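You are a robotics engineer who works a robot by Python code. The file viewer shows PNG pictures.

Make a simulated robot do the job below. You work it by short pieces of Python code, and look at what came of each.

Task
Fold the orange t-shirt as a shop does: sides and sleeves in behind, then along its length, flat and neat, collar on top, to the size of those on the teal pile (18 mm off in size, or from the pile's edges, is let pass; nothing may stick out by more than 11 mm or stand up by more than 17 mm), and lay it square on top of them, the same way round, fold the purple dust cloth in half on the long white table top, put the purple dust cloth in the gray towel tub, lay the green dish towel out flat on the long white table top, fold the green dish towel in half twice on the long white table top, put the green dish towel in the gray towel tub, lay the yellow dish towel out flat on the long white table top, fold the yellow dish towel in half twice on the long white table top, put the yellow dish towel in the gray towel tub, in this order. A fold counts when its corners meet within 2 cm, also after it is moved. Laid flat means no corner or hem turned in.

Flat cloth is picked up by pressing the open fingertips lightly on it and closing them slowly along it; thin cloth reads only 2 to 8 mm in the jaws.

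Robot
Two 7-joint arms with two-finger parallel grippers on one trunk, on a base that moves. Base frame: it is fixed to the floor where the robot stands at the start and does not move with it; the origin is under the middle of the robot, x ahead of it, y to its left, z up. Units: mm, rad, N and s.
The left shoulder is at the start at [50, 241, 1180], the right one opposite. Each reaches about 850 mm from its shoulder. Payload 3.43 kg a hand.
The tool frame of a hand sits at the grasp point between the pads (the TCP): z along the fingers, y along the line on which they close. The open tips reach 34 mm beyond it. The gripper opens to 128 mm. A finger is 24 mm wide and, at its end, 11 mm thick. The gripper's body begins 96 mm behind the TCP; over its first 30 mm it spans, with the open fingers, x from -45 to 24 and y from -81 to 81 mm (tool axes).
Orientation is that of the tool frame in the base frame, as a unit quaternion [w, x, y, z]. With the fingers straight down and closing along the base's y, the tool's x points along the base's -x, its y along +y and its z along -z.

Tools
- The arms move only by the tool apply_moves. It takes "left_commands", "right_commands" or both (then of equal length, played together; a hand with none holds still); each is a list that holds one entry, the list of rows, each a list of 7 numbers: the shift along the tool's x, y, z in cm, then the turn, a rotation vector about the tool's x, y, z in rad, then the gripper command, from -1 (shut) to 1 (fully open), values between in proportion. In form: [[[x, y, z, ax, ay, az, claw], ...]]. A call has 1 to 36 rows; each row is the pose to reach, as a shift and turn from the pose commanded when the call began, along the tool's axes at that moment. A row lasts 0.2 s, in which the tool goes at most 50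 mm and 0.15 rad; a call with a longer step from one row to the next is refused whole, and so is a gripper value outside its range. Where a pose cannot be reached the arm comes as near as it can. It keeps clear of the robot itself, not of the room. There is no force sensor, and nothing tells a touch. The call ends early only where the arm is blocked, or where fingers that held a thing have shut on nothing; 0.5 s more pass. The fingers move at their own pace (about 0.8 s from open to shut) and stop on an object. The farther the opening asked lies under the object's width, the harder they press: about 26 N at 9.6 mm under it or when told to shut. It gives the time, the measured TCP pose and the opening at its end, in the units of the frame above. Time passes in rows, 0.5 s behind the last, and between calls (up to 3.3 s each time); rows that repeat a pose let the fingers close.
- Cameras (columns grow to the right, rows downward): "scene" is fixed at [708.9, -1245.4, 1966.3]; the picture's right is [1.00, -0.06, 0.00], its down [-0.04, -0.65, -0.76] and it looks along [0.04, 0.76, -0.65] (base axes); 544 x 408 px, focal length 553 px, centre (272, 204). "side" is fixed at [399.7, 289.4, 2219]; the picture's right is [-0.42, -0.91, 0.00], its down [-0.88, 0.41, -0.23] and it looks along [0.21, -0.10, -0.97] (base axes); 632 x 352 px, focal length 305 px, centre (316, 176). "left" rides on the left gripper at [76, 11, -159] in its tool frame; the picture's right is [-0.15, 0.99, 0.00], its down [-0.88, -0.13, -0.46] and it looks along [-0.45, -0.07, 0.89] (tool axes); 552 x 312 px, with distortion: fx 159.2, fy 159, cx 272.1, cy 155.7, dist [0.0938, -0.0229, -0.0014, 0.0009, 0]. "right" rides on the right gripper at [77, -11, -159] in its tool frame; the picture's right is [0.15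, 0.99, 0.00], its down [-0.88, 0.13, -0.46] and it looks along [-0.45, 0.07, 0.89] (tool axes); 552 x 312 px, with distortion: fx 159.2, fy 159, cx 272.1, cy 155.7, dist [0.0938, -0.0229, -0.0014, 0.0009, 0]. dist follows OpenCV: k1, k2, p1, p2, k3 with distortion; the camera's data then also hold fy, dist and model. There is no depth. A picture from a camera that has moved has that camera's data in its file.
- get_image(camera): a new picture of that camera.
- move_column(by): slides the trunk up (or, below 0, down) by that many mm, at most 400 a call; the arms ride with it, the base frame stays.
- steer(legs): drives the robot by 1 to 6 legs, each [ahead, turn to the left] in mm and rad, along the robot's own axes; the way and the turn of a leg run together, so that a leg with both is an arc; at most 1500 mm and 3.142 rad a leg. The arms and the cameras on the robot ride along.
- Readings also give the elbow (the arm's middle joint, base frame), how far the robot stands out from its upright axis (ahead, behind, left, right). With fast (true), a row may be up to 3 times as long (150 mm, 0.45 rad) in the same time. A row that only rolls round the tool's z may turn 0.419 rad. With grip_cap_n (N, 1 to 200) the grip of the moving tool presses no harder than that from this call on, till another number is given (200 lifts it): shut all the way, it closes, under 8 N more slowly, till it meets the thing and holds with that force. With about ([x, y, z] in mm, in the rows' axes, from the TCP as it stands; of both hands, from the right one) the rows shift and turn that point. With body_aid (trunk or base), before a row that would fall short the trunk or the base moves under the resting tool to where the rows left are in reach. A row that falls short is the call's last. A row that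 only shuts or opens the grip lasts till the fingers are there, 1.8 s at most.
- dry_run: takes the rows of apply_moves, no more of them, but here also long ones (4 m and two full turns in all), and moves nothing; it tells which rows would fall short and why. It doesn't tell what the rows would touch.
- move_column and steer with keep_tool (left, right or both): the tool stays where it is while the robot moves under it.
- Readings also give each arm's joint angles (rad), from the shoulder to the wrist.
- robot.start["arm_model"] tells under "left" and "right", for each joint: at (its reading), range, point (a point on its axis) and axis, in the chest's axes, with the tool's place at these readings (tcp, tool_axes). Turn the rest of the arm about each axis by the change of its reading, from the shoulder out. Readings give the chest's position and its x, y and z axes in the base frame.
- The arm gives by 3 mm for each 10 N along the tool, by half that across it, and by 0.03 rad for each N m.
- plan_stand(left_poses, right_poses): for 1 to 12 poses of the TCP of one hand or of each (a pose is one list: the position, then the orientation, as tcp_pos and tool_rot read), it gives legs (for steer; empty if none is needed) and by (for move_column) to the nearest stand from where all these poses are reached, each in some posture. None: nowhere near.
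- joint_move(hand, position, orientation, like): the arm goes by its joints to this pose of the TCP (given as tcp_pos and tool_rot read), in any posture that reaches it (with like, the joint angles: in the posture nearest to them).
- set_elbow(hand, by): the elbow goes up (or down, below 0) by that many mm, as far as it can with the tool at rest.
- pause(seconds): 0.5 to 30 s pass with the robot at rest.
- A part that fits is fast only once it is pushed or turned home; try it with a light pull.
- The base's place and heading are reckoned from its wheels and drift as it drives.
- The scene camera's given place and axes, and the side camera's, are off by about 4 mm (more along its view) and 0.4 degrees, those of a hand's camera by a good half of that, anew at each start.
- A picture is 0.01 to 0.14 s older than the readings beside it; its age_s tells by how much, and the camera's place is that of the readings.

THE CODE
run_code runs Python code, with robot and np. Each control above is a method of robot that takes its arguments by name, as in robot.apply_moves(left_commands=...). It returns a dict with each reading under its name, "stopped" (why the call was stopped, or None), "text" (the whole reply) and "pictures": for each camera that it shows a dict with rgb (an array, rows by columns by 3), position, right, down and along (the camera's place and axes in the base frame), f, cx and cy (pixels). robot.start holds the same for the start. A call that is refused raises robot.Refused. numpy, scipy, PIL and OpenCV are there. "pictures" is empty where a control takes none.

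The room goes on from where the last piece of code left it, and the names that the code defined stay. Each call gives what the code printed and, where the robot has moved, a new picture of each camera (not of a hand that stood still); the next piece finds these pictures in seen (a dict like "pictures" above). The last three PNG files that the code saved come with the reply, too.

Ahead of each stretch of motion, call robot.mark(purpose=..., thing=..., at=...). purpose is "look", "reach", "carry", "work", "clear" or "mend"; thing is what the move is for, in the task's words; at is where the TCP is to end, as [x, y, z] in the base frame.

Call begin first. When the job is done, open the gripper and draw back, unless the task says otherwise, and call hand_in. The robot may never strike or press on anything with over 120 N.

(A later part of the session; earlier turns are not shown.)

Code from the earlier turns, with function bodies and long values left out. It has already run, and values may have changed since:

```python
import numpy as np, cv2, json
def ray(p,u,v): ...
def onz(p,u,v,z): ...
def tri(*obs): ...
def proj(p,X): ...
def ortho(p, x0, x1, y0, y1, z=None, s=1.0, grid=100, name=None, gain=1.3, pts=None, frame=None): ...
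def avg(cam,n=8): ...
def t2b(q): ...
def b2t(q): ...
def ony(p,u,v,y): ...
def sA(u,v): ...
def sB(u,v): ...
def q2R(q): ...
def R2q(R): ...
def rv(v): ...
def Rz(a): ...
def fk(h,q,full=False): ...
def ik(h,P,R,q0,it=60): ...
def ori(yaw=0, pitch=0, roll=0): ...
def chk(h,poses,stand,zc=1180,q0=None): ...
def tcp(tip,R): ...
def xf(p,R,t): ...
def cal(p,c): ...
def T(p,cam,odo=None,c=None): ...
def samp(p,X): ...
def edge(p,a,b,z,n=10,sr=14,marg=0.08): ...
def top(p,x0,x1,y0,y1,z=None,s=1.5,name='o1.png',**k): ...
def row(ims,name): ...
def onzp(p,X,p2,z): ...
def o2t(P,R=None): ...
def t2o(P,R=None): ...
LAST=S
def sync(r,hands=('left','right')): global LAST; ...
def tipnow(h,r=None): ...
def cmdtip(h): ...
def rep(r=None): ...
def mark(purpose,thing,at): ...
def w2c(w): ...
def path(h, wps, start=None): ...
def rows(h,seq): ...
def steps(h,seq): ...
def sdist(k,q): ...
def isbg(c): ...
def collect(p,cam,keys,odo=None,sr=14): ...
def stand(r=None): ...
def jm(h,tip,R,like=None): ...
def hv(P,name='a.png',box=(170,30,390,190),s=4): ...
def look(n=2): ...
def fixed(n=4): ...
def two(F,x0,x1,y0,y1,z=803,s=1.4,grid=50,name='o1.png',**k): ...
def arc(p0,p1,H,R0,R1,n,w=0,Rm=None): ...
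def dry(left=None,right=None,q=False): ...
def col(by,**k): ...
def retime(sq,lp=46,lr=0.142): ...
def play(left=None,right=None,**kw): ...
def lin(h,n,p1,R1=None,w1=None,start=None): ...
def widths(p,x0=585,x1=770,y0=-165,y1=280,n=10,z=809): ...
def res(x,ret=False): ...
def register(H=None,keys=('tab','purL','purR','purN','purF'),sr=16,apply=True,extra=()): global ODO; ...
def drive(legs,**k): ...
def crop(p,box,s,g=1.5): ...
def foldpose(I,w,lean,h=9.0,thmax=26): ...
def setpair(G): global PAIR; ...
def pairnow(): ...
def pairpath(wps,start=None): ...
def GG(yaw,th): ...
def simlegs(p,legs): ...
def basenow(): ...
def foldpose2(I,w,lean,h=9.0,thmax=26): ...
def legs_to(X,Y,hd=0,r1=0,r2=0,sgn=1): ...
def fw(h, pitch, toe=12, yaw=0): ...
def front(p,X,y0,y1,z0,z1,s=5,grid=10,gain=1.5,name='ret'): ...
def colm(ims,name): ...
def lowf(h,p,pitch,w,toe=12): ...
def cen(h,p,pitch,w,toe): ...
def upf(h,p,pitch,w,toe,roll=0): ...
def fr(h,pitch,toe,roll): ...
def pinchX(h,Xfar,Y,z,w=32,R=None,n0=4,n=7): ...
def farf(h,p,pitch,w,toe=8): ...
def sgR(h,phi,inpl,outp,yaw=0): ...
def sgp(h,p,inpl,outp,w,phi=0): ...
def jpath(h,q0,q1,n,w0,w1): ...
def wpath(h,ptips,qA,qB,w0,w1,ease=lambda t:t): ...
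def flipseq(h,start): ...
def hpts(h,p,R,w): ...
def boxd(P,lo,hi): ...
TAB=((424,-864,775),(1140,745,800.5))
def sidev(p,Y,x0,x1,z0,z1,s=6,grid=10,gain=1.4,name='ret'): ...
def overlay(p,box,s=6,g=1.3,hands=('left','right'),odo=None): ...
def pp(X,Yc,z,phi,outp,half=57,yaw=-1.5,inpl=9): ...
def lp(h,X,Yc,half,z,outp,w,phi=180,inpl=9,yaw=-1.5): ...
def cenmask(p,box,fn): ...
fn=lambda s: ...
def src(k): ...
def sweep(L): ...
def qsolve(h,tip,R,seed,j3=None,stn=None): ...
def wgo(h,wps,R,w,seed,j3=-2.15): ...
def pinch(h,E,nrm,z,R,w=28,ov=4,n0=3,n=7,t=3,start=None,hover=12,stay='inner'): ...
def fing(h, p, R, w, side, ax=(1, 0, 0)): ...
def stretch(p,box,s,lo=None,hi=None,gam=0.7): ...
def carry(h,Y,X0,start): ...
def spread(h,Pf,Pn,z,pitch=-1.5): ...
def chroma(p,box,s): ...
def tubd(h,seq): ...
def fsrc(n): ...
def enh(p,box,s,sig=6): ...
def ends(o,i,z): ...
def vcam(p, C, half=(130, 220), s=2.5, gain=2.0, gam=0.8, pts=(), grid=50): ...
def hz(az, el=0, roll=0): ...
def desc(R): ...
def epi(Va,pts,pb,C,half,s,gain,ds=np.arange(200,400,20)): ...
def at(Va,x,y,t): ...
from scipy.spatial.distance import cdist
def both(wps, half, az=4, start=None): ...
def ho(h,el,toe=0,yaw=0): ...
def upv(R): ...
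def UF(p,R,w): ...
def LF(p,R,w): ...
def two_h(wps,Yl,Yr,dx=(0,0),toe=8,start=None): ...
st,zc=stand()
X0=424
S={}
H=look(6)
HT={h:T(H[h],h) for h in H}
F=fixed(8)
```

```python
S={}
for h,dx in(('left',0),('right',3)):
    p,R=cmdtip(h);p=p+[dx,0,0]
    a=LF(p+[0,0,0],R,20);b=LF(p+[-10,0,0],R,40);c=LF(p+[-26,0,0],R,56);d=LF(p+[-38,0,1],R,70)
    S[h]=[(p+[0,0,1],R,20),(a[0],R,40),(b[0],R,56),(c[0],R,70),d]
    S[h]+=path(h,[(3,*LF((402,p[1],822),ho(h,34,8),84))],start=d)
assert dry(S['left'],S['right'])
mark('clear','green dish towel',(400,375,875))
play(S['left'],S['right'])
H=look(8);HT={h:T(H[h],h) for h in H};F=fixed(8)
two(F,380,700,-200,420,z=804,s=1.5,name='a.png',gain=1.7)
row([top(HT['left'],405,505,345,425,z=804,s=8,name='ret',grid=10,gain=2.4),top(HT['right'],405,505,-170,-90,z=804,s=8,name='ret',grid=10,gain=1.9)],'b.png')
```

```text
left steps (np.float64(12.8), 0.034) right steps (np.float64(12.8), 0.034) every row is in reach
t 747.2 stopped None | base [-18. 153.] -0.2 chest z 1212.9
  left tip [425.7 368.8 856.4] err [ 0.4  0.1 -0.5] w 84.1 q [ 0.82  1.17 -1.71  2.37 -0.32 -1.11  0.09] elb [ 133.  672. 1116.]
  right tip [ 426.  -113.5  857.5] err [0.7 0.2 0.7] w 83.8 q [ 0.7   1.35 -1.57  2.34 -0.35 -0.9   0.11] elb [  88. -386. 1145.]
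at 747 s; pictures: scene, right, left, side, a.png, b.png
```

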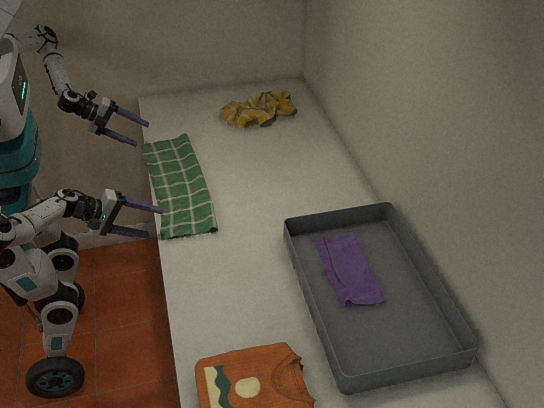

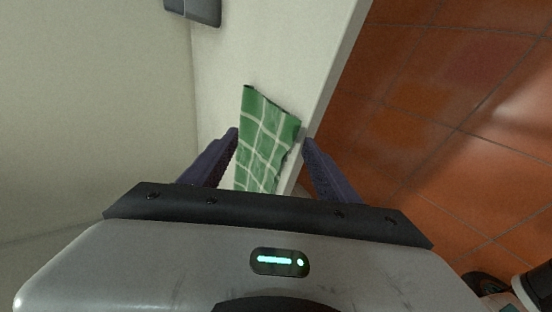

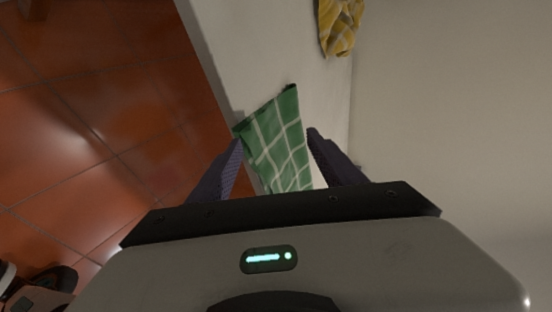

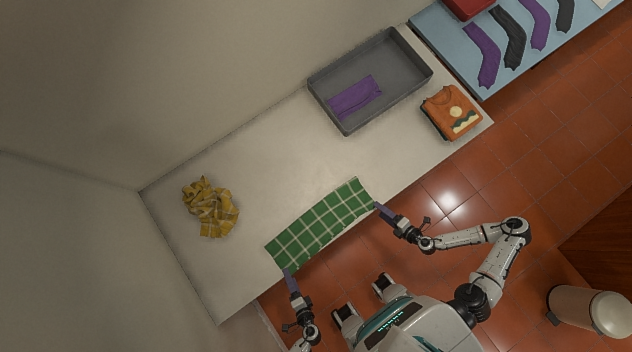

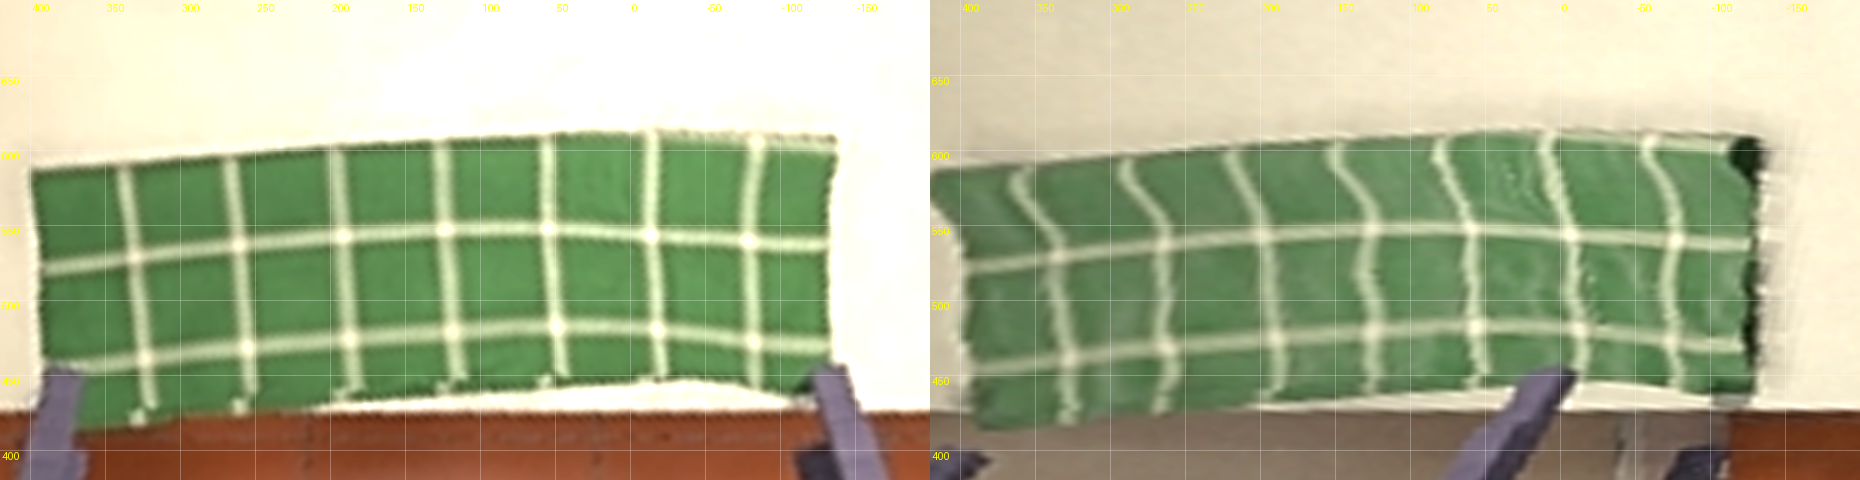

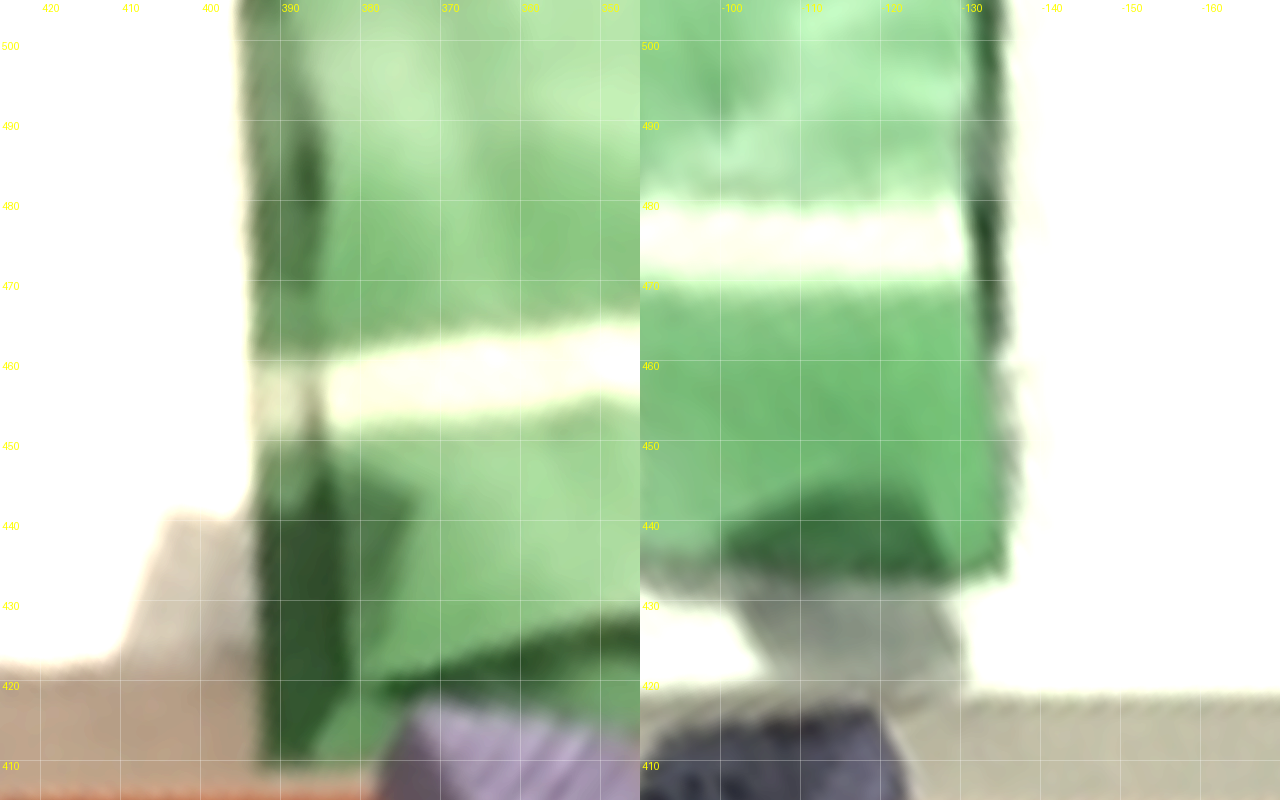

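```python
st,zc=stand()
RLa=hz(-8,24,-90);RLb=hz(-12,26,90)
RRa=hz(14,46,0);RRb=hz(30,46,45)
l0=((421,369,814),RLa,0);r0=((527,357,802),RRa,0)
l=path('left',[(4,(426,330,895),hz(-8,20,-60),0),(6,(436,130,975),hz(-8,16,0),0),(6,(448,-70,890),hz(-10,22,65),0),(4,(452,-110,828),RLb,0)],start=(np.array(l0[0],float),RLa,0))
rr=path('right',[(4,(535,318,885),hz(14,46,6),0),(6,(552,125,965),hz(18,48,22),0),(6,(566,-55,885),hz(26,48,38),0),(4,(570,-90,828),RRb,0)],start=(np.array(r0[0],float),RRa,0))
ql=chk('left',[(tcp(*x[:2]),x[1]) for x in [l0]+l[1::3]],st,zc,LAST['left_joint angles'])
qr=chk('right',[(tcp(*x[:2]),x[1]) for x in [r0]+rr[1::3]],st,zc,[1.2,0.3,-1.7,1.0,0,-.5,-1.2])
def arm_pts(h,q):
    Rb=Rz(np.radians(st[2]));o=np.array([st[0],st[1],zc]);J=fk(h,q,True)[2];J=[Rb@j+o for j in J]
    return np.vstack([np.linspace(J[3],J[5],8),np.linspace(J[5],J[6],2)])
for a,b,qa,qb in zip([l0]+l[1::3],[r0]+rr[1::3],ql,qr):
    A,B=hpts('left',np.array(a[0],float),*a[1:]),hpts('right',np.array(b[0],float),*b[1:]);Aa,Ba=arm_pts('left',qa),arm_pts('right',qb)
    print(round(cdist(A,B).min()),round(cdist(A,Ba).min()-45),round(cdist(Aa,B).min()-45),round(cdist(Aa,Ba).min()-90))
```

```text
left [390. 373. 828.] err 0.0 0.0 q [ 0.63  1.08 -1.76  2.16 -0.78 -1.14  0.36] elb [ 127.  657. 1077.]
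left [392. 361. 859.] err 0.0 0.0 q [ 0.68  1.07 -1.78  2.25 -0.74 -1.2   0.1 ] elb [ 134.  657. 1082.]
left [396. 314. 924.] err 0.0 0.0 q [ 0.82  0.95 -1.81  2.4  -0.63 -1.41 -0.53] elb [ 173.  635. 1076.]
left [400. 209. 972.] err 0.0 0.0 q [ 0.95  0.51 -1.79  2.35 -0.45 -1.76 -1.18] elb [ 258.  528. 1046.]
left [406.  99. 981.] err 0.0 0.0 q [ 1.06  0.12 -1.81  2.08 -0.28 -1.87 -1.67] elb [ 302.  410. 1058.]
left [413. -14. 937.] err 0.0 0.0 q [ 1.12 -0.24 -1.91  1.63 -0.06 -1.73 -2.11] elb [ 297.  301. 1079.]
left [419. -79. 885.] err 8.5 0.01 q [ 0.87 -0.38 -1.79  1.23 -0.23 -1.51 -2.73] elb [ 243.  260. 1028.]
left [ 422. -104.  843.] err 87.1 0.12 q [ 0.9  -0.38 -1.94  1.02 -0.08 -1.38 -2.9 ] elb [ 248.  261. 1034.]
right [504. 351. 826.] err 0.1 0.0 q [ 1.17 -0.34 -1.86  1.02  0.49 -1.09 -1.6 ] elb [ 292.   33. 1095.]
right [507. 339. 860.] err 0.0 0.0 q [ 1.22 -0.27 -1.8   1.16  0.51 -1.17 -1.59] elb [ 306.   12. 1108.]
right [515. 292. 927.] err 0.0 0.0 q [ 1.33 -0.08 -1.68  1.44  0.58 -1.29 -1.55] elb [ 330.  -46. 1138.]
right [524. 190. 977.] err 0.0 0.0 q [ 1.4   0.27 -1.58  1.77  0.68 -1.31 -1.54] elb [ 330. -154. 1161.]
right [533.  84. 986.] err 0.0 0.0 q [ 1.39  0.62 -1.53  1.95  0.77 -1.18 -1.6 ] elb [ 290. -253. 1166.]
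right [542. -20. 943.] err 0.0 0.0 q [ 1.29  0.93 -1.53  1.94  0.84 -0.89 -1.75] elb [ 224. -325. 1158.]
right [547. -78. 893.] err 0.0 0.0 q [ 1.2   1.04 -1.57  1.82  0.92 -0.63 -1.88] elb [ 191. -347. 1150.]
right [ 550. -102.  852.] err 0.0 0.0 q [ 1.13  1.05 -1.61  1.7   0.99 -0.45 -1.96] elb [ 184. -348. 1139.]
12 12 66 84
30 23 71 89
36 33 88 103
44 60 108 118
64 67 122 129
60 59 123 127
64 57 121 124
62 46 119 130
at 747 s; pictures: none, as the robot has not moved
```

```python
def trial(hd,pl,pr,ql0,qr0,bx=None):
    global st
    s0=stand()[0];st=(s0[0] if bx is None else bx,s0[1],hd)
    qa=chk('left',[(tcp(*pl[:2]),pl[1])],st,zc,ql0)[0];qb=chk('right',[(tcp(*pr[:2]),pr[1])],st,zc,qr0)[0]
    A,B=hpts('left',np.array(pl[0],float),*pl[1:]),hpts('right',np.array(pr[0],float),*pr[1:]);Aa,Ba=arm_pts('left',qa),arm_pts('right',qb)
    w=Rz(-np.radians(hd))@(Aa[7]-[st[0],st[1],0])
    print('  hd',hd,'clear',round(cdist(A,B).min()),round(cdist(A,Ba).min()-45),round(cdist(Aa,B).min()-45),round(cdist(Aa,Ba).min()-90),'L wrist rel',w.round())
    st=s0
for hd,R in((0,hz(22,52,0)),(10,hz(14,56,0)),(12,hz(10,60,0))):
    trial(hd,((421,369,814),hz(-4,22,-90),0),((532,357,802),R,0),ql[0],qr[0])
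for hd,R in((0,hz(-28,26,90)),(-10,hz(-12,26,90)),(-16,hz(-5,26,90))):
    trial(hd,((452,-110,828),R,0),((570,-90,828),hz(25,50,45),0),ql[-2],qr[-1])
```

```text
left [390. 371. 827.] err 0.0 0.0 q [ 0.59  1.01 -1.75  2.14 -0.8  -1.25  0.36] elb [ 130.  647. 1060.]
right [513. 349. 829.] err 0.1 0.0 q [ 1.2  -0.28 -1.8   1.02  0.67 -0.99 -1.86] elb [ 303.   17. 1104.]
  hd 0 clear 34 46 107 126 L wrist rel [189. 233. 915.]
left [390. 371. 827.] err 0.0 0.0 q [ 0.68  0.87 -1.74  2.06 -0.72 -1.1   0.25] elb [  81.  643. 1043.]
right [514. 352. 830.] err 0.0 0.0 q [ 1.23 -0.13 -1.75  1.12  0.7  -1.18 -1.69] elb [ 344.   34. 1107.]
  hd 10 clear 53 52 114 128 L wrist rel [227. 197. 915.]
left [390. 371. 827.] err 0.0 0.0 q [ 0.69  0.84 -1.74  2.04 -0.71 -1.08  0.23] elb [  72.  641. 1040.]
right [515. 354. 831.] err 0.0 0.0 q [ 1.23 -0.13 -1.7   1.07  0.77 -1.23 -1.7 ] elb [ 349.   46. 1109.]
  hd 12 clear 66 66 131 139 L wrist rel [234. 189. 915.]
left [425. -96. 843.] err 0.2 0.0 q [ 1.03 -0.31 -1.99  1.27 -0.09 -1.17 -2.94] elb [ 275.  282. 1056.]
right [550. -99. 854.] err 0.0 0.0 q [ 1.13  1.02 -1.57  1.73  0.92 -0.6  -1.81] elb [ 194. -342. 1137.]
  hd 0 clear 58 55 130 130 L wrist rel [ 256. -149.  946.]
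left [ 422. -104.  843.] err 0.1 0.0 q [ 0.92 -0.35 -1.86  1.14 -0.1  -1.5  -2.88] elb [ 272.  222. 1036.]
right [550. -99. 854.] err 0.0 0.0 q [ 1.2   0.75 -1.6   1.55  1.04 -0.62 -1.97] elb [ 176. -325. 1124.]
  hd -10 clear 62 46 125 117 L wrist rel [ 266. -169.  946.]
left [ 422. -107.  843.] err 0.1 0.0 q [ 0.89 -0.34 -1.79  1.08 -0.1  -1.63 -2.84] elb [ 274.  193. 1030.]
right [550. -99. 854.] err 0.0 0.0 q [ 1.23  0.58 -1.62  1.42  1.13 -0.61 -2.08] elb [ 165. -310. 1121.]
  hd -16 clear 60 41 114 104 L wrist rel [ 286. -170.  946.]
at 747 s; pictures: none, as the robot has not moved
```

```python
R=ho('left',28,-3)
l=path('left',[(5,*UF((442,369,816),R,84)),(2,*UF((442,369,801.6),R,84))])
l+=lin('left',3,*UF((426.5,369,801.6),R,84),start=l[-1]);l+=[l[-1]]
l+=path('left',[(2,*UF((427,369,820),R,76)),(4,*LF((417,369,780),ho('left',22,-3),56))],start=l[-1])
RRa=hz(22,52,0)
rr=path('right',[(5,(475,-70,915),hz(14,42,70),60),(12,(535,325,895),RRa,38)])
print([round(float(boxd(hpts('left',*x),*TAB)),1) for x in l]);print([round(float(boxd(hpts('right',*x),*TAB))) for x in rr])
print([round(cdist(hpts('left',*a),hpts('right',*b)).min()) for a,b in zip(l,rr)])
assert dry(l,rr)
mark('reach','green dish towel left corners',(390,369,822))
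play(l,rr)
H=look(8);HT={h:T(H[h],h) for h in H};F=fixed(8)
row([stretch(H['left'],(215,85,335,185),7,3,140),top(HT['right'],480,620,300,430,z=806,s=5,name='ret',grid=10,gain=1.9)],'a.png')
row([top(F['side'],380,620,280,440,z=804,s=3.5,name='ret',grid=10,gain=1.7),stretch(F['scene'],(115,105,205,175),11,10,150)],'b.png')
```

```text
[25.2, 21.0, 21.5, 28.3, 15.5, 6.0, 1.1, 1.1, 1.1, 1.1, 1.1, 8.5, 19.5, 24.6, 18.8, 10.3, 6.4]
[30, 40, 57, 74, 83, 84, 84, 84, 85, 85, 86, 86, 87, 87, 87, 87, 87]
[406, 395, 384, 374, 364, 347, 319, 284, 246, 208, 170, 132, 99, 81, 76, 78, 79]
left steps (np.float64(21.8), 0.065) right steps (np.float64(46.7), 0.149) every row is in reach
t 751.2 stopped None | base [-18. 153.] -0.2 chest z 1212.8
  left tip [427.6 369.5 805.6] err [ 0.1 -0.1 -0.4] w 55.9 q [ 0.61  0.9  -1.77  2.09 -0.73 -1.41  0.37] elb [ 150.  625. 1040.]
  right tip [535.3 325.8 895.6] err [0.3 0.8 0.6] w 37.5 q [ 1.43 -0.14 -1.75  1.32  0.83 -1.13 -1.84] elb [ 332.  -27. 1167.]
at 751 s; pictures: scene, right, left, side, a.png, b.png
```

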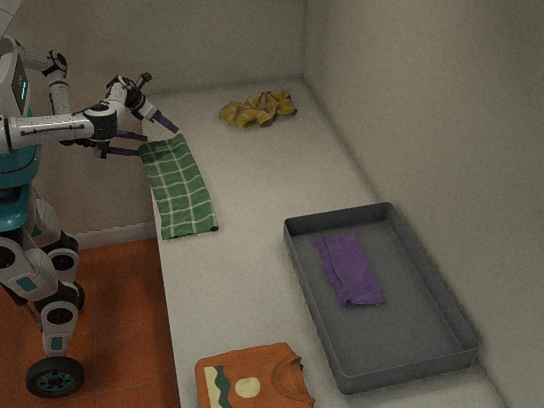

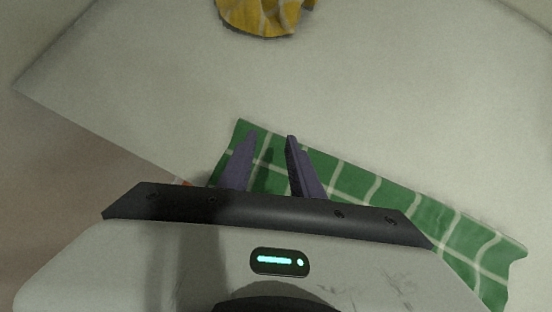

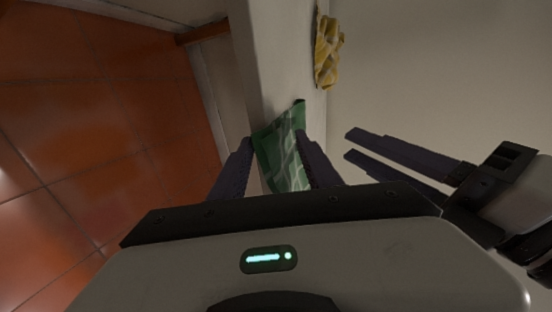

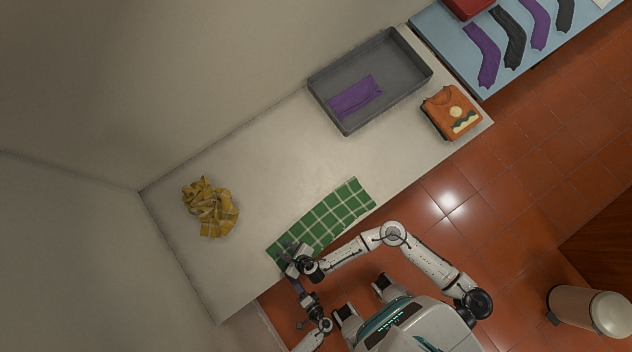

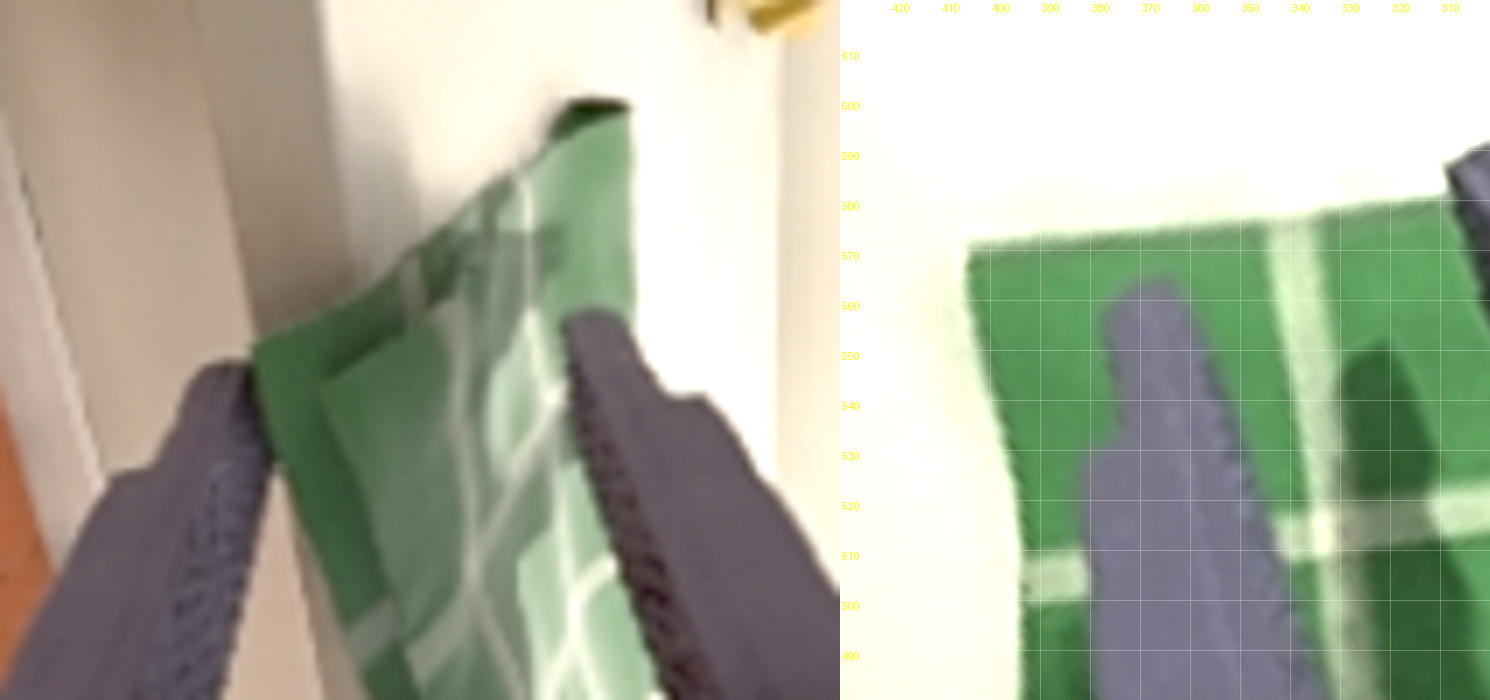

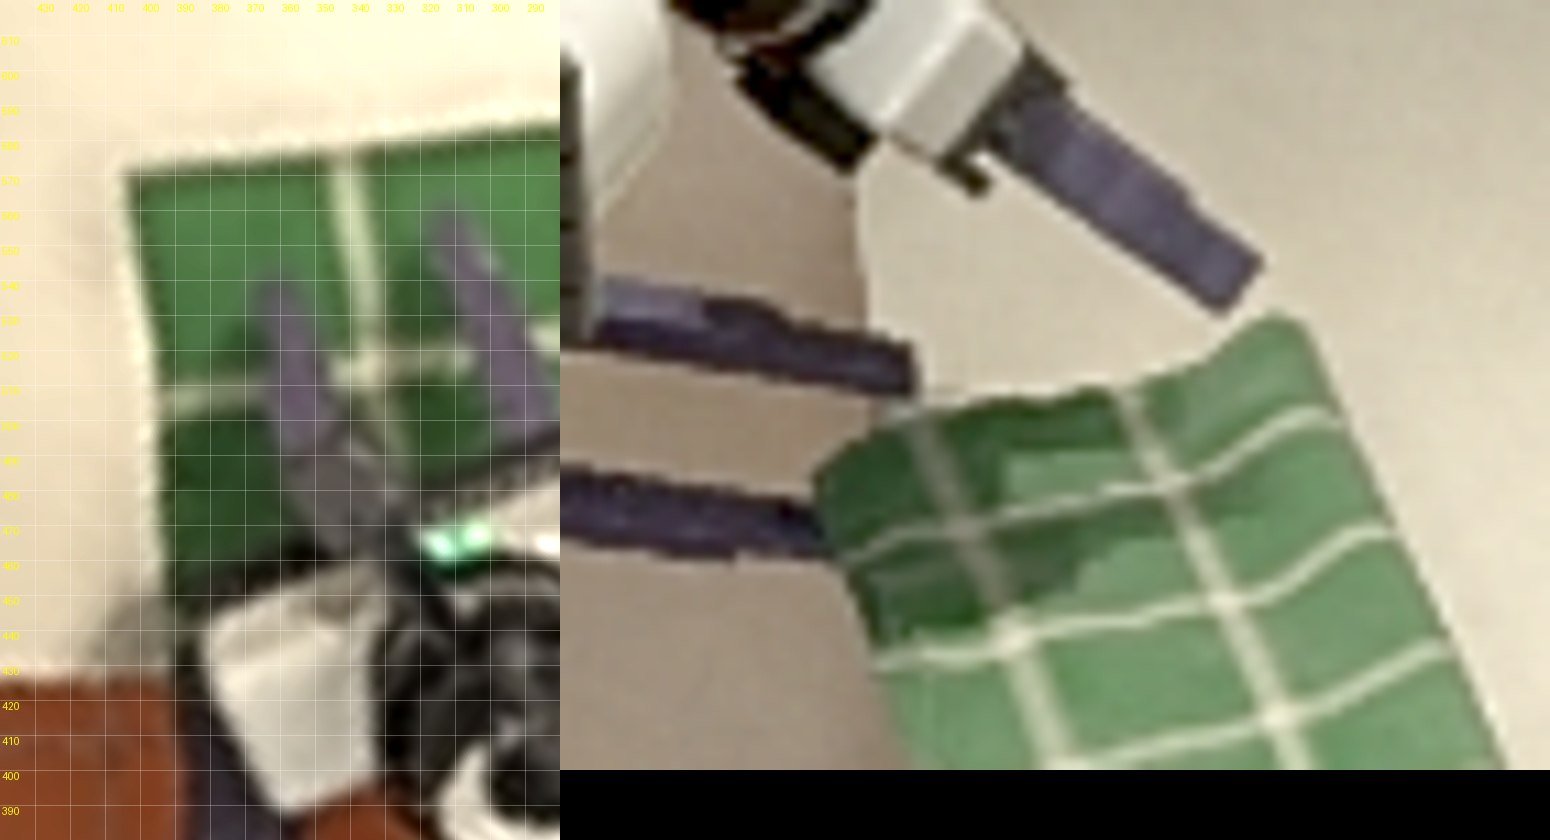

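```python
R=ho('left',20,-3)
l=path('left',[(2,*LF((420.5,370,783),R,52)),(2,*LF((420.5,370,796),R,40)),(3,*LF((419,370,809),R,22))])
p=l[-1][0];a=LF((419,370,810),R,12);b=LF((419,370,811),R,4)
l+=[(p,R,12),(a[0],R,0),(b[0],R,0),(b[0],R,0),(b[0],R,0)]
print([round(float(boxd(hpts('left',*x),*TAB)),1) for x in l])
play(l)
H=look(8);HT={h:T(H[h],h) for h in H};F=fixed(8)
row([stretch(H['left'],(225,85,325,175),8,3,120),stretch(F['scene'],(120,120,190,170),13,10,130)],'a.png')
row([top(HT['left'],420,620,330,430,z=808,s=4,name='ret',grid=10,gain=2.6),top(HT['right'],420,620,300,430,z=808,s=4,name='ret',grid=10,gain=1.9),top(F['side'],420,620,300,430,z=808,s=4,name='ret',grid=10,gain=1.7)],'b.png')
```

```text
[4.6, 2.9, 2.6, 2.9, 3.6, 6.7, 8.1, 7.0, 7.7, 7.7, 7.7, 7.7]
t 753.8 stopped None | base [-18. 153.] -0.2 chest z 1212.8
  left tip [419.7 369.9 812.1] err [ 0.  -0.1 -0.8] w 2.7 q [ 0.59  0.91 -1.78  2.1  -0.78 -1.44  0.38] elb [ 144.  626. 1039.]
  right tip [535.4 325.5 895.5] err [0.4 0.5 0.5] w 37.5 q [ 1.43 -0.13 -1.75  1.32  0.83 -1.13 -1.84] elb [ 332.  -27. 1167.]
at 754 s; pictures: scene, left, side, a.png, b.png
```

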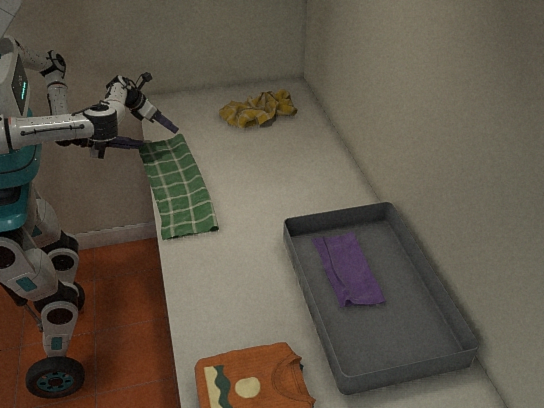

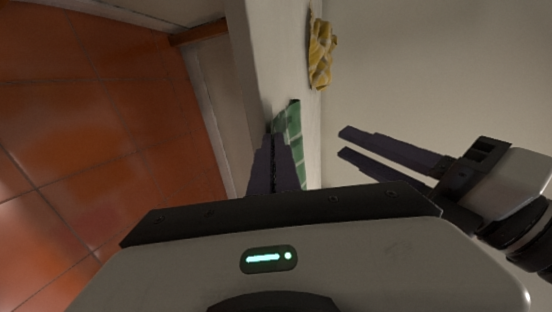

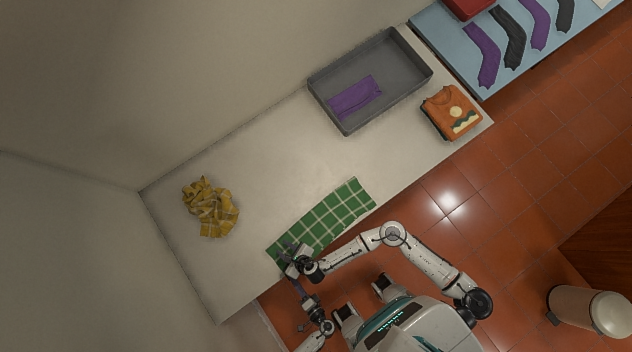

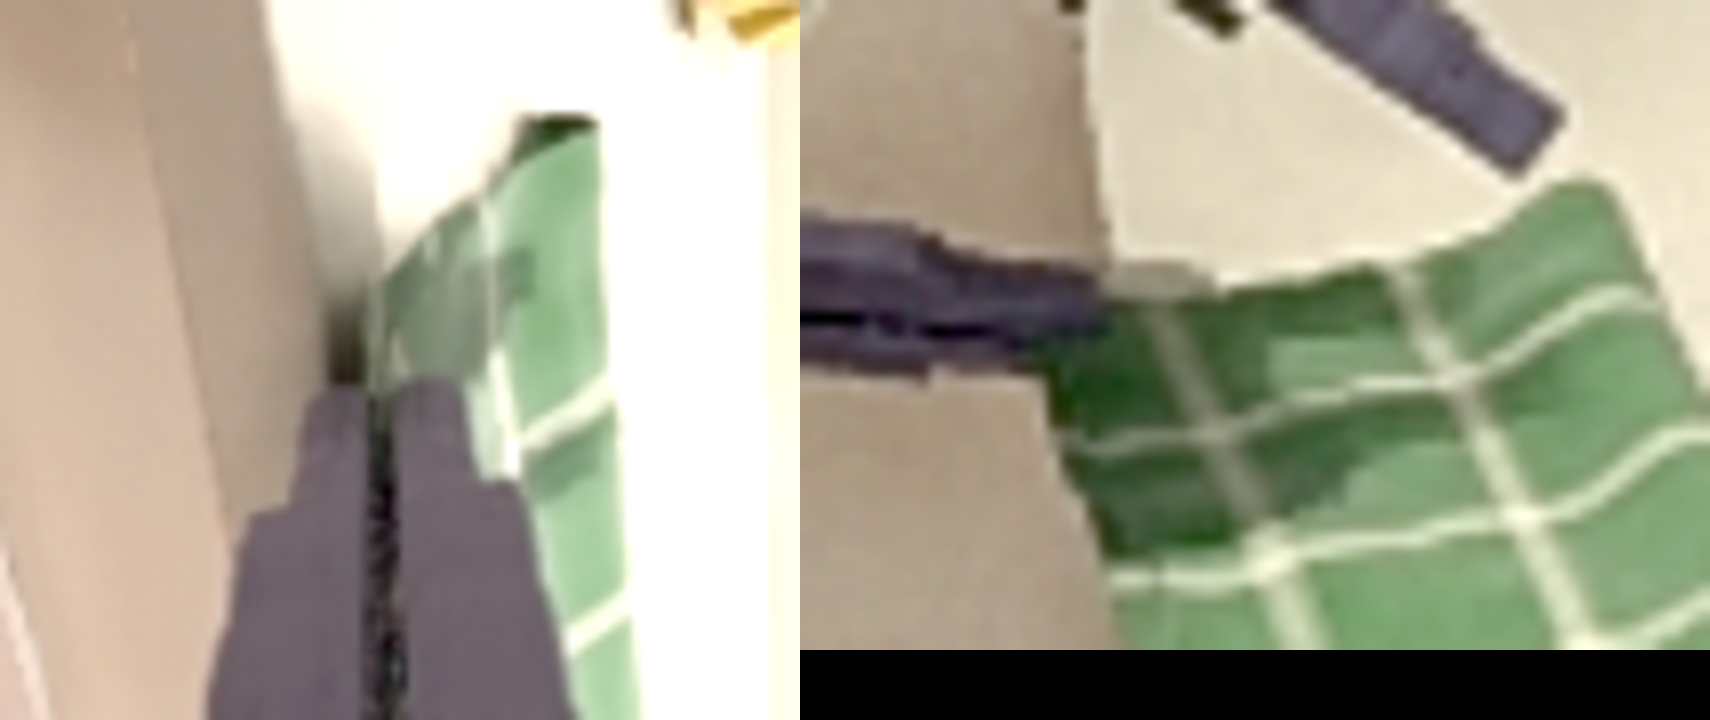

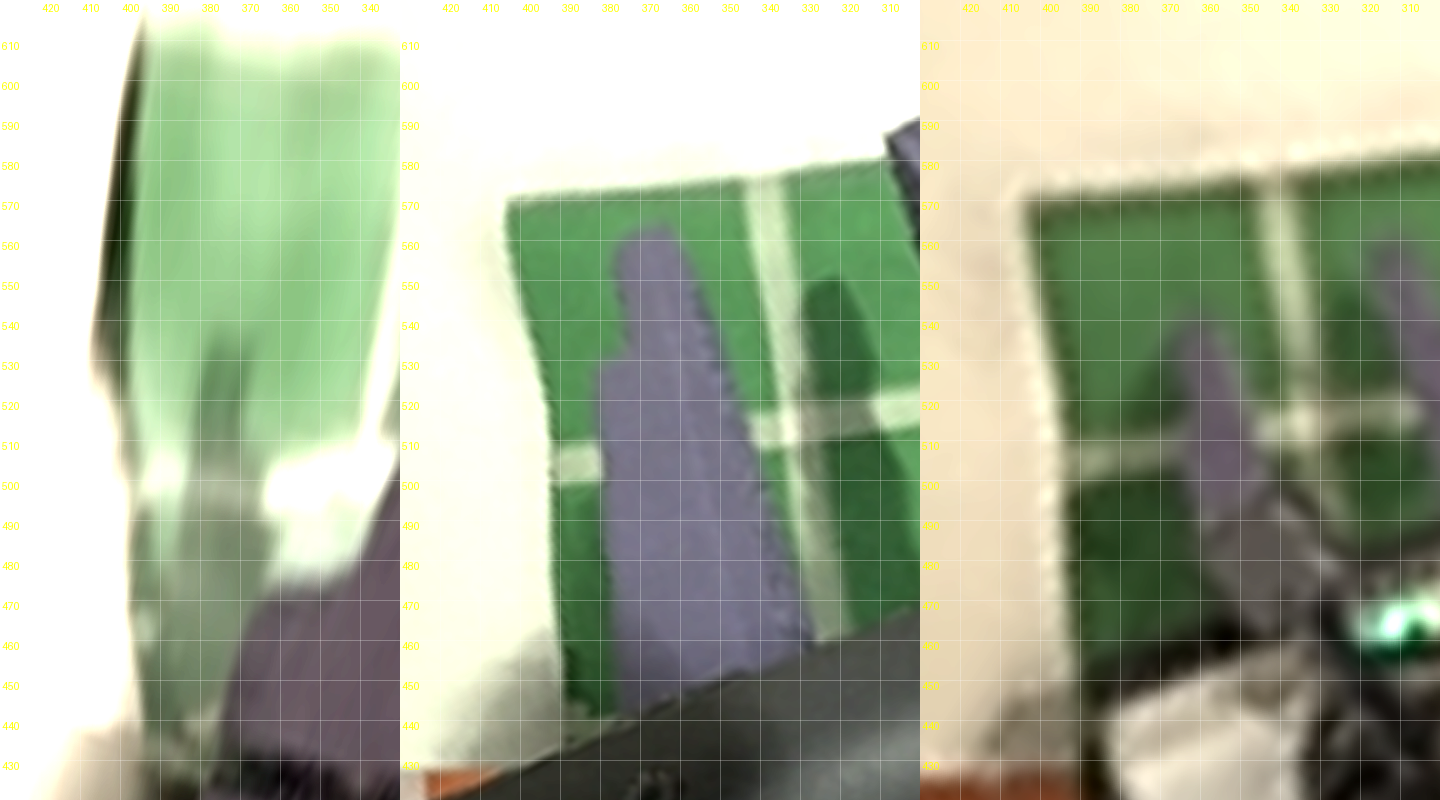

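```python
RRa=hz(18,54,0);a=np.radians(18);nr=(np.sin(a),-np.cos(a));off=12*RRa[:,0];print(off)
rr,k=pinch('right',(521+off[0],397+off[1]),nr,802.8+off[2]-1.8,RRa,w=38,ov=5,n0=4,n=9,t=4,hover=22)
lh=(*cmdtip('left'),0)
print([round(cdist(hpts('left',*lh),hpts('right',*b)).min()) for b in rr])
_=chk('right',[(tcp(*x[:2]),x[1]) for x in (rr[k-1],)],st,zc,LAST['right_joint angles'])
assert dry(None,rr)
mark('reach','green dish towel left hem',rr[-1][0]-34*RRa[:,2])
play(None,rr[:k]);play(None,rr[k:])
H=look(8);HT={h:T(H[h],h) for h in H};F=fixed(8)
row([stretch(H['left'],(225,70,345,175),7,3,120),stretch(H['right'],(205,80,335,190),6.6,3,130)],'a.png')
```

```text
[9.233 3.    7.053]
[83, 71, 67, 69, 70, 64, 63, 62, 61, 60, 59, 58, 58, 57, 56, 56, 56]
right [519. 371. 836.] err 25.0 0.03 q [ 1.09 -0.38 -1.57  0.8   0.55 -1.07 -2.02] elb [ 280.   45. 1082.]
right steps (np.float64(28.2), 0.027) right hand would fall short: row 3, 4, 5, 6, 7, 8, 9, 10, 11, 12, 13, 14, 15, 16, 17 (row 3: the arm would meet the robot's body; short by 15.0 mm and 0.017 rad; the last pose is in reach with the trunk moved by -100.0 mm; with body_aid the robot looks for a place from which the rows are in reach)
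Traceback (most recent call last):
  File "code285", line 6, in <module>
    assert dry(None,rr)
           ~~~^^^^^^^^^
AssertionError
at 754 s; pictures: scene, side
```

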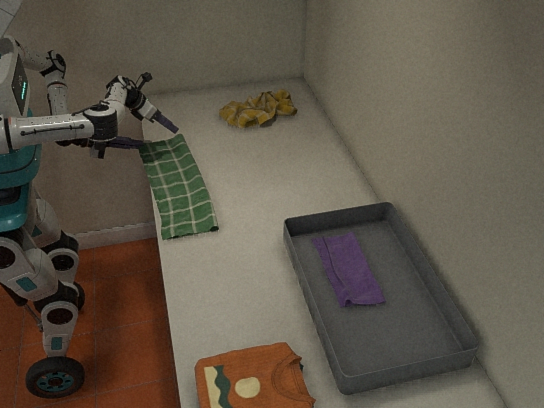

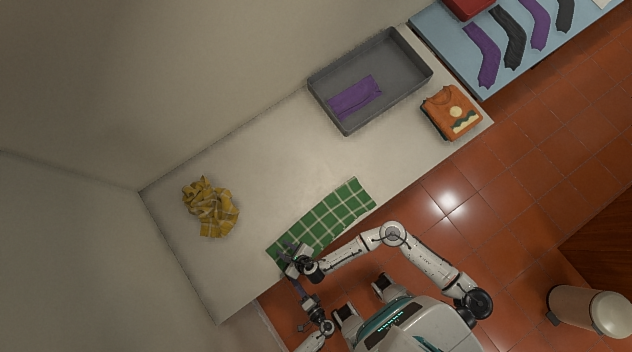

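```python
for az,el in((26,50),(30,46),(34,48),(28,42)):
    RRa=hz(az,el,0);a=np.radians(az);nr=(np.sin(a),-np.cos(a));off=12*RRa[:,0]
    rr,k=pinch('right',(517+off[0],396+off[1]),nr,802.8+off[2]-1.8,RRa,w=40,ov=5,n0=4,n=9,t=4,hover=22)
    print(az,el,min(round(cdist(hpts('left',*lh),hpts('right',*b)).min()) for b in rr))
    _=chk('right',[(tcp(*x[:2]),x[1]) for x in (rr[k-1],)],st,zc,LAST['right_joint angles'])
    dry(None,rr)
```

```text
26 50 44
right [517. 368. 835.] err 0.1 0.0 q [ 1.23 -0.32 -1.85  0.96  0.69 -0.91 -1.9 ] elb [ 301.   28. 1112.]
right steps (np.float64(27.7), 0.027) right hand would fall short: row 4, 5, 6, 7, 8, 9, 10 (row 4: the arm would meet the robot's body; short by 6.0 mm and 0.0 rad; another posture of the arm reaches the last pose; with body_aid the robot looks for a place from which the rows are in reach)
30 46 35
right [517. 367. 834.] err 0.1 0.0 q [ 1.23 -0.27 -1.88  1.05  0.59 -0.85 -1.85] elb [ 306.   11. 1108.]
right steps (np.float64(27.8), 0.06) every row is in reach
34 48 38
right [520. 368. 834.] err 0.0 0.0 q [ 1.24 -0.26 -1.86  1.02  0.69 -0.79 -1.99] elb [ 309.    8. 1112.]
right steps (np.float64(27.8), 0.076) every row is in reach
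28 42 19
right [514. 366. 833.] err 0.0 0.0 q [ 1.21 -0.26 -1.91  1.09  0.44 -0.88 -1.7 ] elb [ 304.    9. 1102.]
right steps (np.float64(27.9), 0.07) every row is in reach
at 754 s; pictures: scene, side
```

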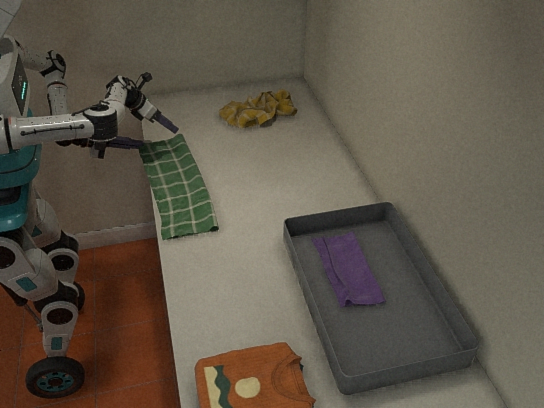

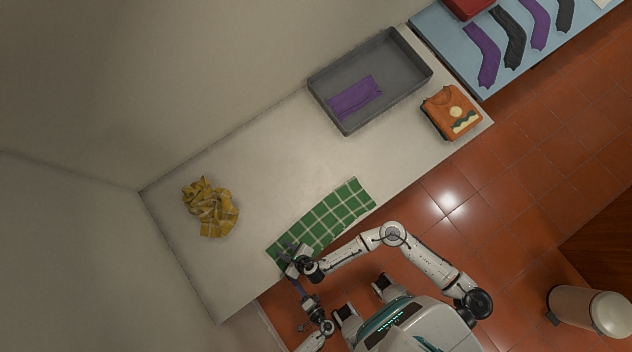

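```python
RRa=hz(30,46,0);nr=np.array([.5,-.866,0]);off=12*RRa[:,0]
O=np.array([514,391.,801.0]);c0=O+nr*20+off;c1=np.array([512,358.,801.5])+off
rr=path('right',[(4,c0+[0,0,26],RRa,40),(3,c0,RRa,40)]);k=len(rr)
rr+=lin('right',9,c1,RRa,0,start=rr[-1]);rr+=[rr[-1]]*2
print([round(cdist(hpts('left',*lh),hpts('right',*b)).min()) for b in rr])
assert dry(None,rr)
mark('reach','green dish towel left hem',rr[-1][0]-34*RRa[:,2])
play(None,rr[:k]);play(None,rr[k:])
H=look(8);HT={h:T(H[h],h) for h in H};F=fixed(8)
row([stretch(H['left'],(225,70,345,175),7,3,120),stretch(H['right'],(205,80,335,190),6.6,3,130)],'a.png')
```

```text
[79, 62, 48, 45, 37, 31, 29, 28, 26, 25, 24, 22, 21, 21, 20, 20, 20, 20]
right steps (np.float64(26.7), 0.06) every row is in reach
t 755.9 stopped None | base [-18. 153.] -0.2 chest z 1213.9
  left tip [419.8 370.2 812.4] err [ 0.2  0.2 -0.5] w 2.7 q [ 0.59  0.91 -1.78  2.1  -0.78 -1.43  0.38] elb [ 144.  626. 1040.]
  right tip [532.2 378.7 810.8] err [0.7 0.7 1.4] w 39.6 q [ 1.24 -0.26 -1.9   1.07  0.58 -0.85 -1.81] elb [ 308.   10. 1112.]
t 758.2 stopped None | base [-18. 153.] -0.2 chest z 1213.9
  left tip [419.7 370.2 812.4] err [ 0.1  0.2 -0.5] w 2.7 q [ 0.59  0.91 -1.78  2.1  -0.78 -1.43  0.38] elb [ 144.  626. 1040.]
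  right tip [520.3 363.1 810.9] err [0.8 0.8 1.1] w 2.2 q [ 1.25 -0.2  -1.91  1.2   0.53 -0.89 -1.75] elb [ 314.   -9. 1112.]
at 758 s; pictures: scene, right, side, a.png
```

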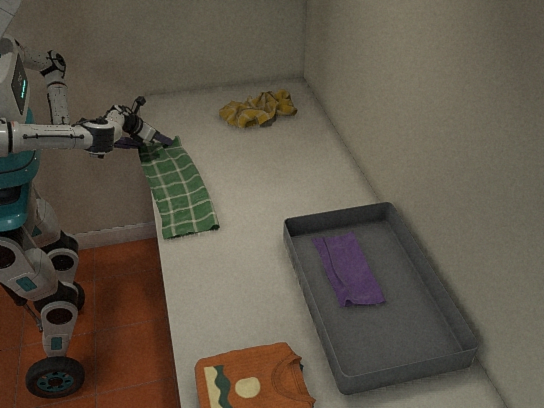

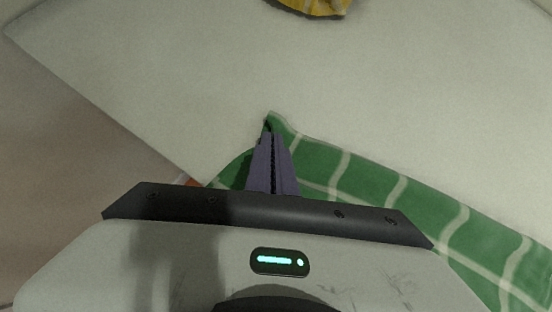

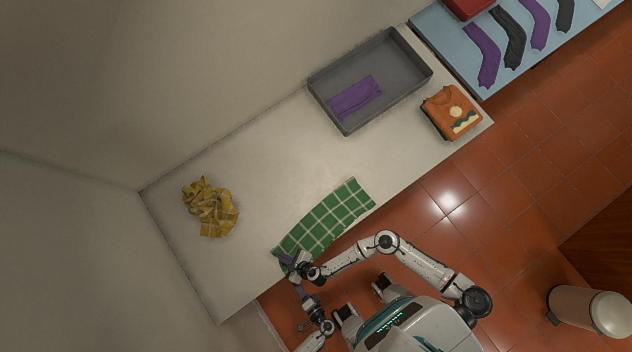

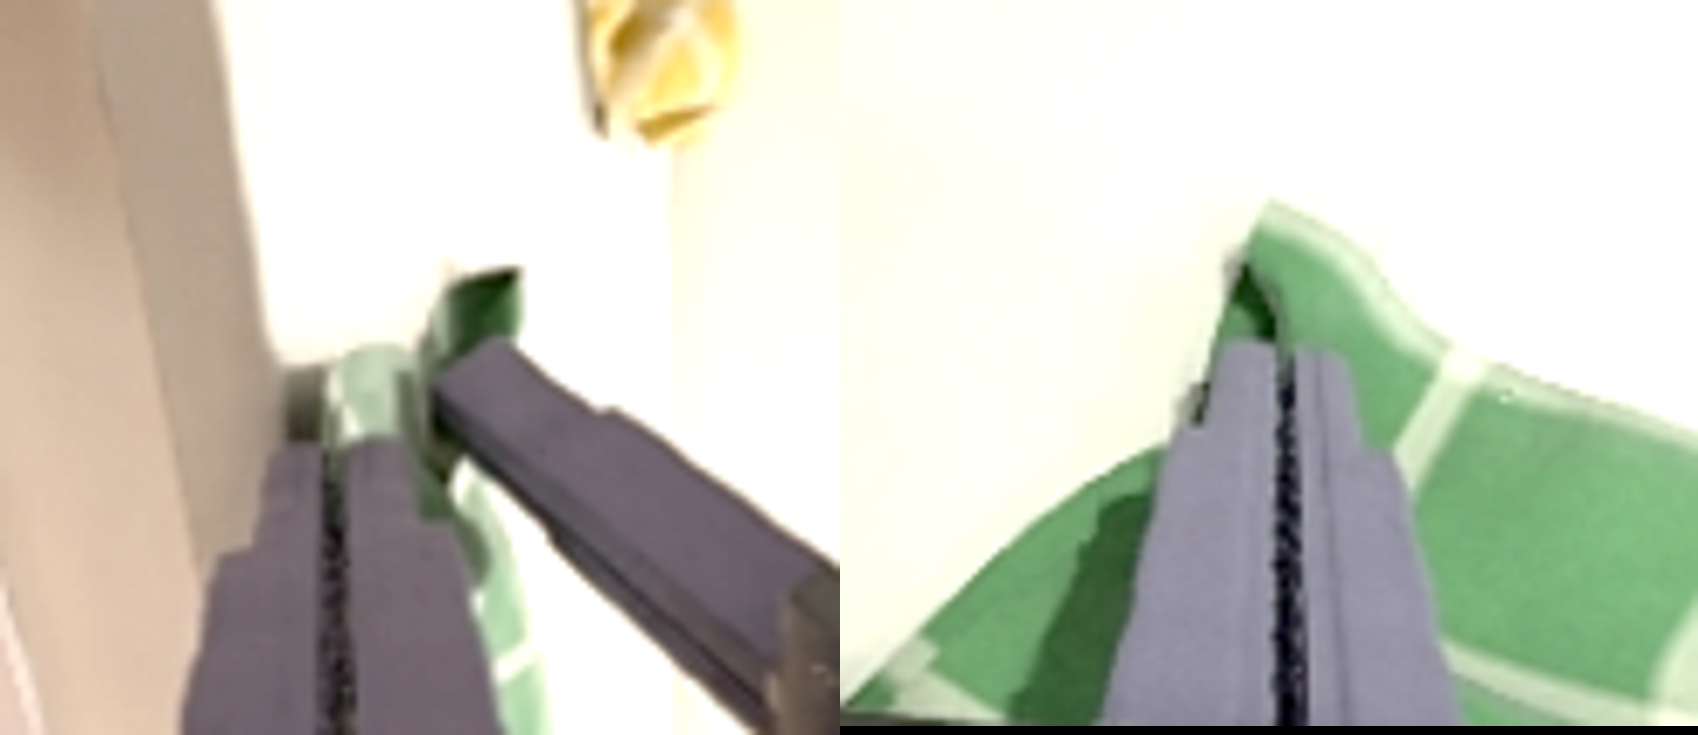

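```python
l=path('left',[(5,(424,335,890),hz(0,18,-60),0),(6,(434,175,965),hz(-6,16,-10),0)])
rr=path('right',[(5,(527,326,888),hz(30,50,4),0),(6,(545,168,962),hz(28,52,15),0)])
print([round(cdist(hpts('left',*a),hpts('right',*b)).min()) for a,b in zip(l,rr)])
assert dry(l,rr)
mark('work','green dish towel second fold',(422,-100,843))
play(l,rr)
H=look(6);HT={h:T(H[h],h) for h in H};F=fixed(8)
row([stretch(H['left'],(170,30,370,190),4.5,3,120),stretch(H['right'],(170,30,370,190),4.5,3,130)],'a.png')
row([top(F['side'],380,660,-180,330,z=850,s=2,name='ret',grid=50,gain=1.7),stretch(F['scene'],(120,90,240,250),5,10,150)],'b.png')
```

```text
[20, 21, 25, 29, 35, 41, 51, 57, 61, 63, 65]
left steps (np.float64(39.6), 0.201) right steps (np.float64(39.9), 0.05) every row is in reach
t 761.4 stopped None | base [-18. 153.] -0.2 chest z 1212.9
  left tip [434.4 174.9 964.8] err [ 0.4 -0.1 -0.2] w 2.7 q [ 1.02  0.35 -1.85  2.26 -0.4  -1.87 -1.3 ] elb [ 284.  484. 1053.]
  right tip [545.2 168.1 962.5] err [0.2 0.1 0.5] w 2.2 q [ 1.56  0.42 -1.67  1.8   0.96 -1.09 -1.82] elb [ 322. -198. 1207.]
at 761 s; pictures: scene, right, left, side, a.png, b.png
```

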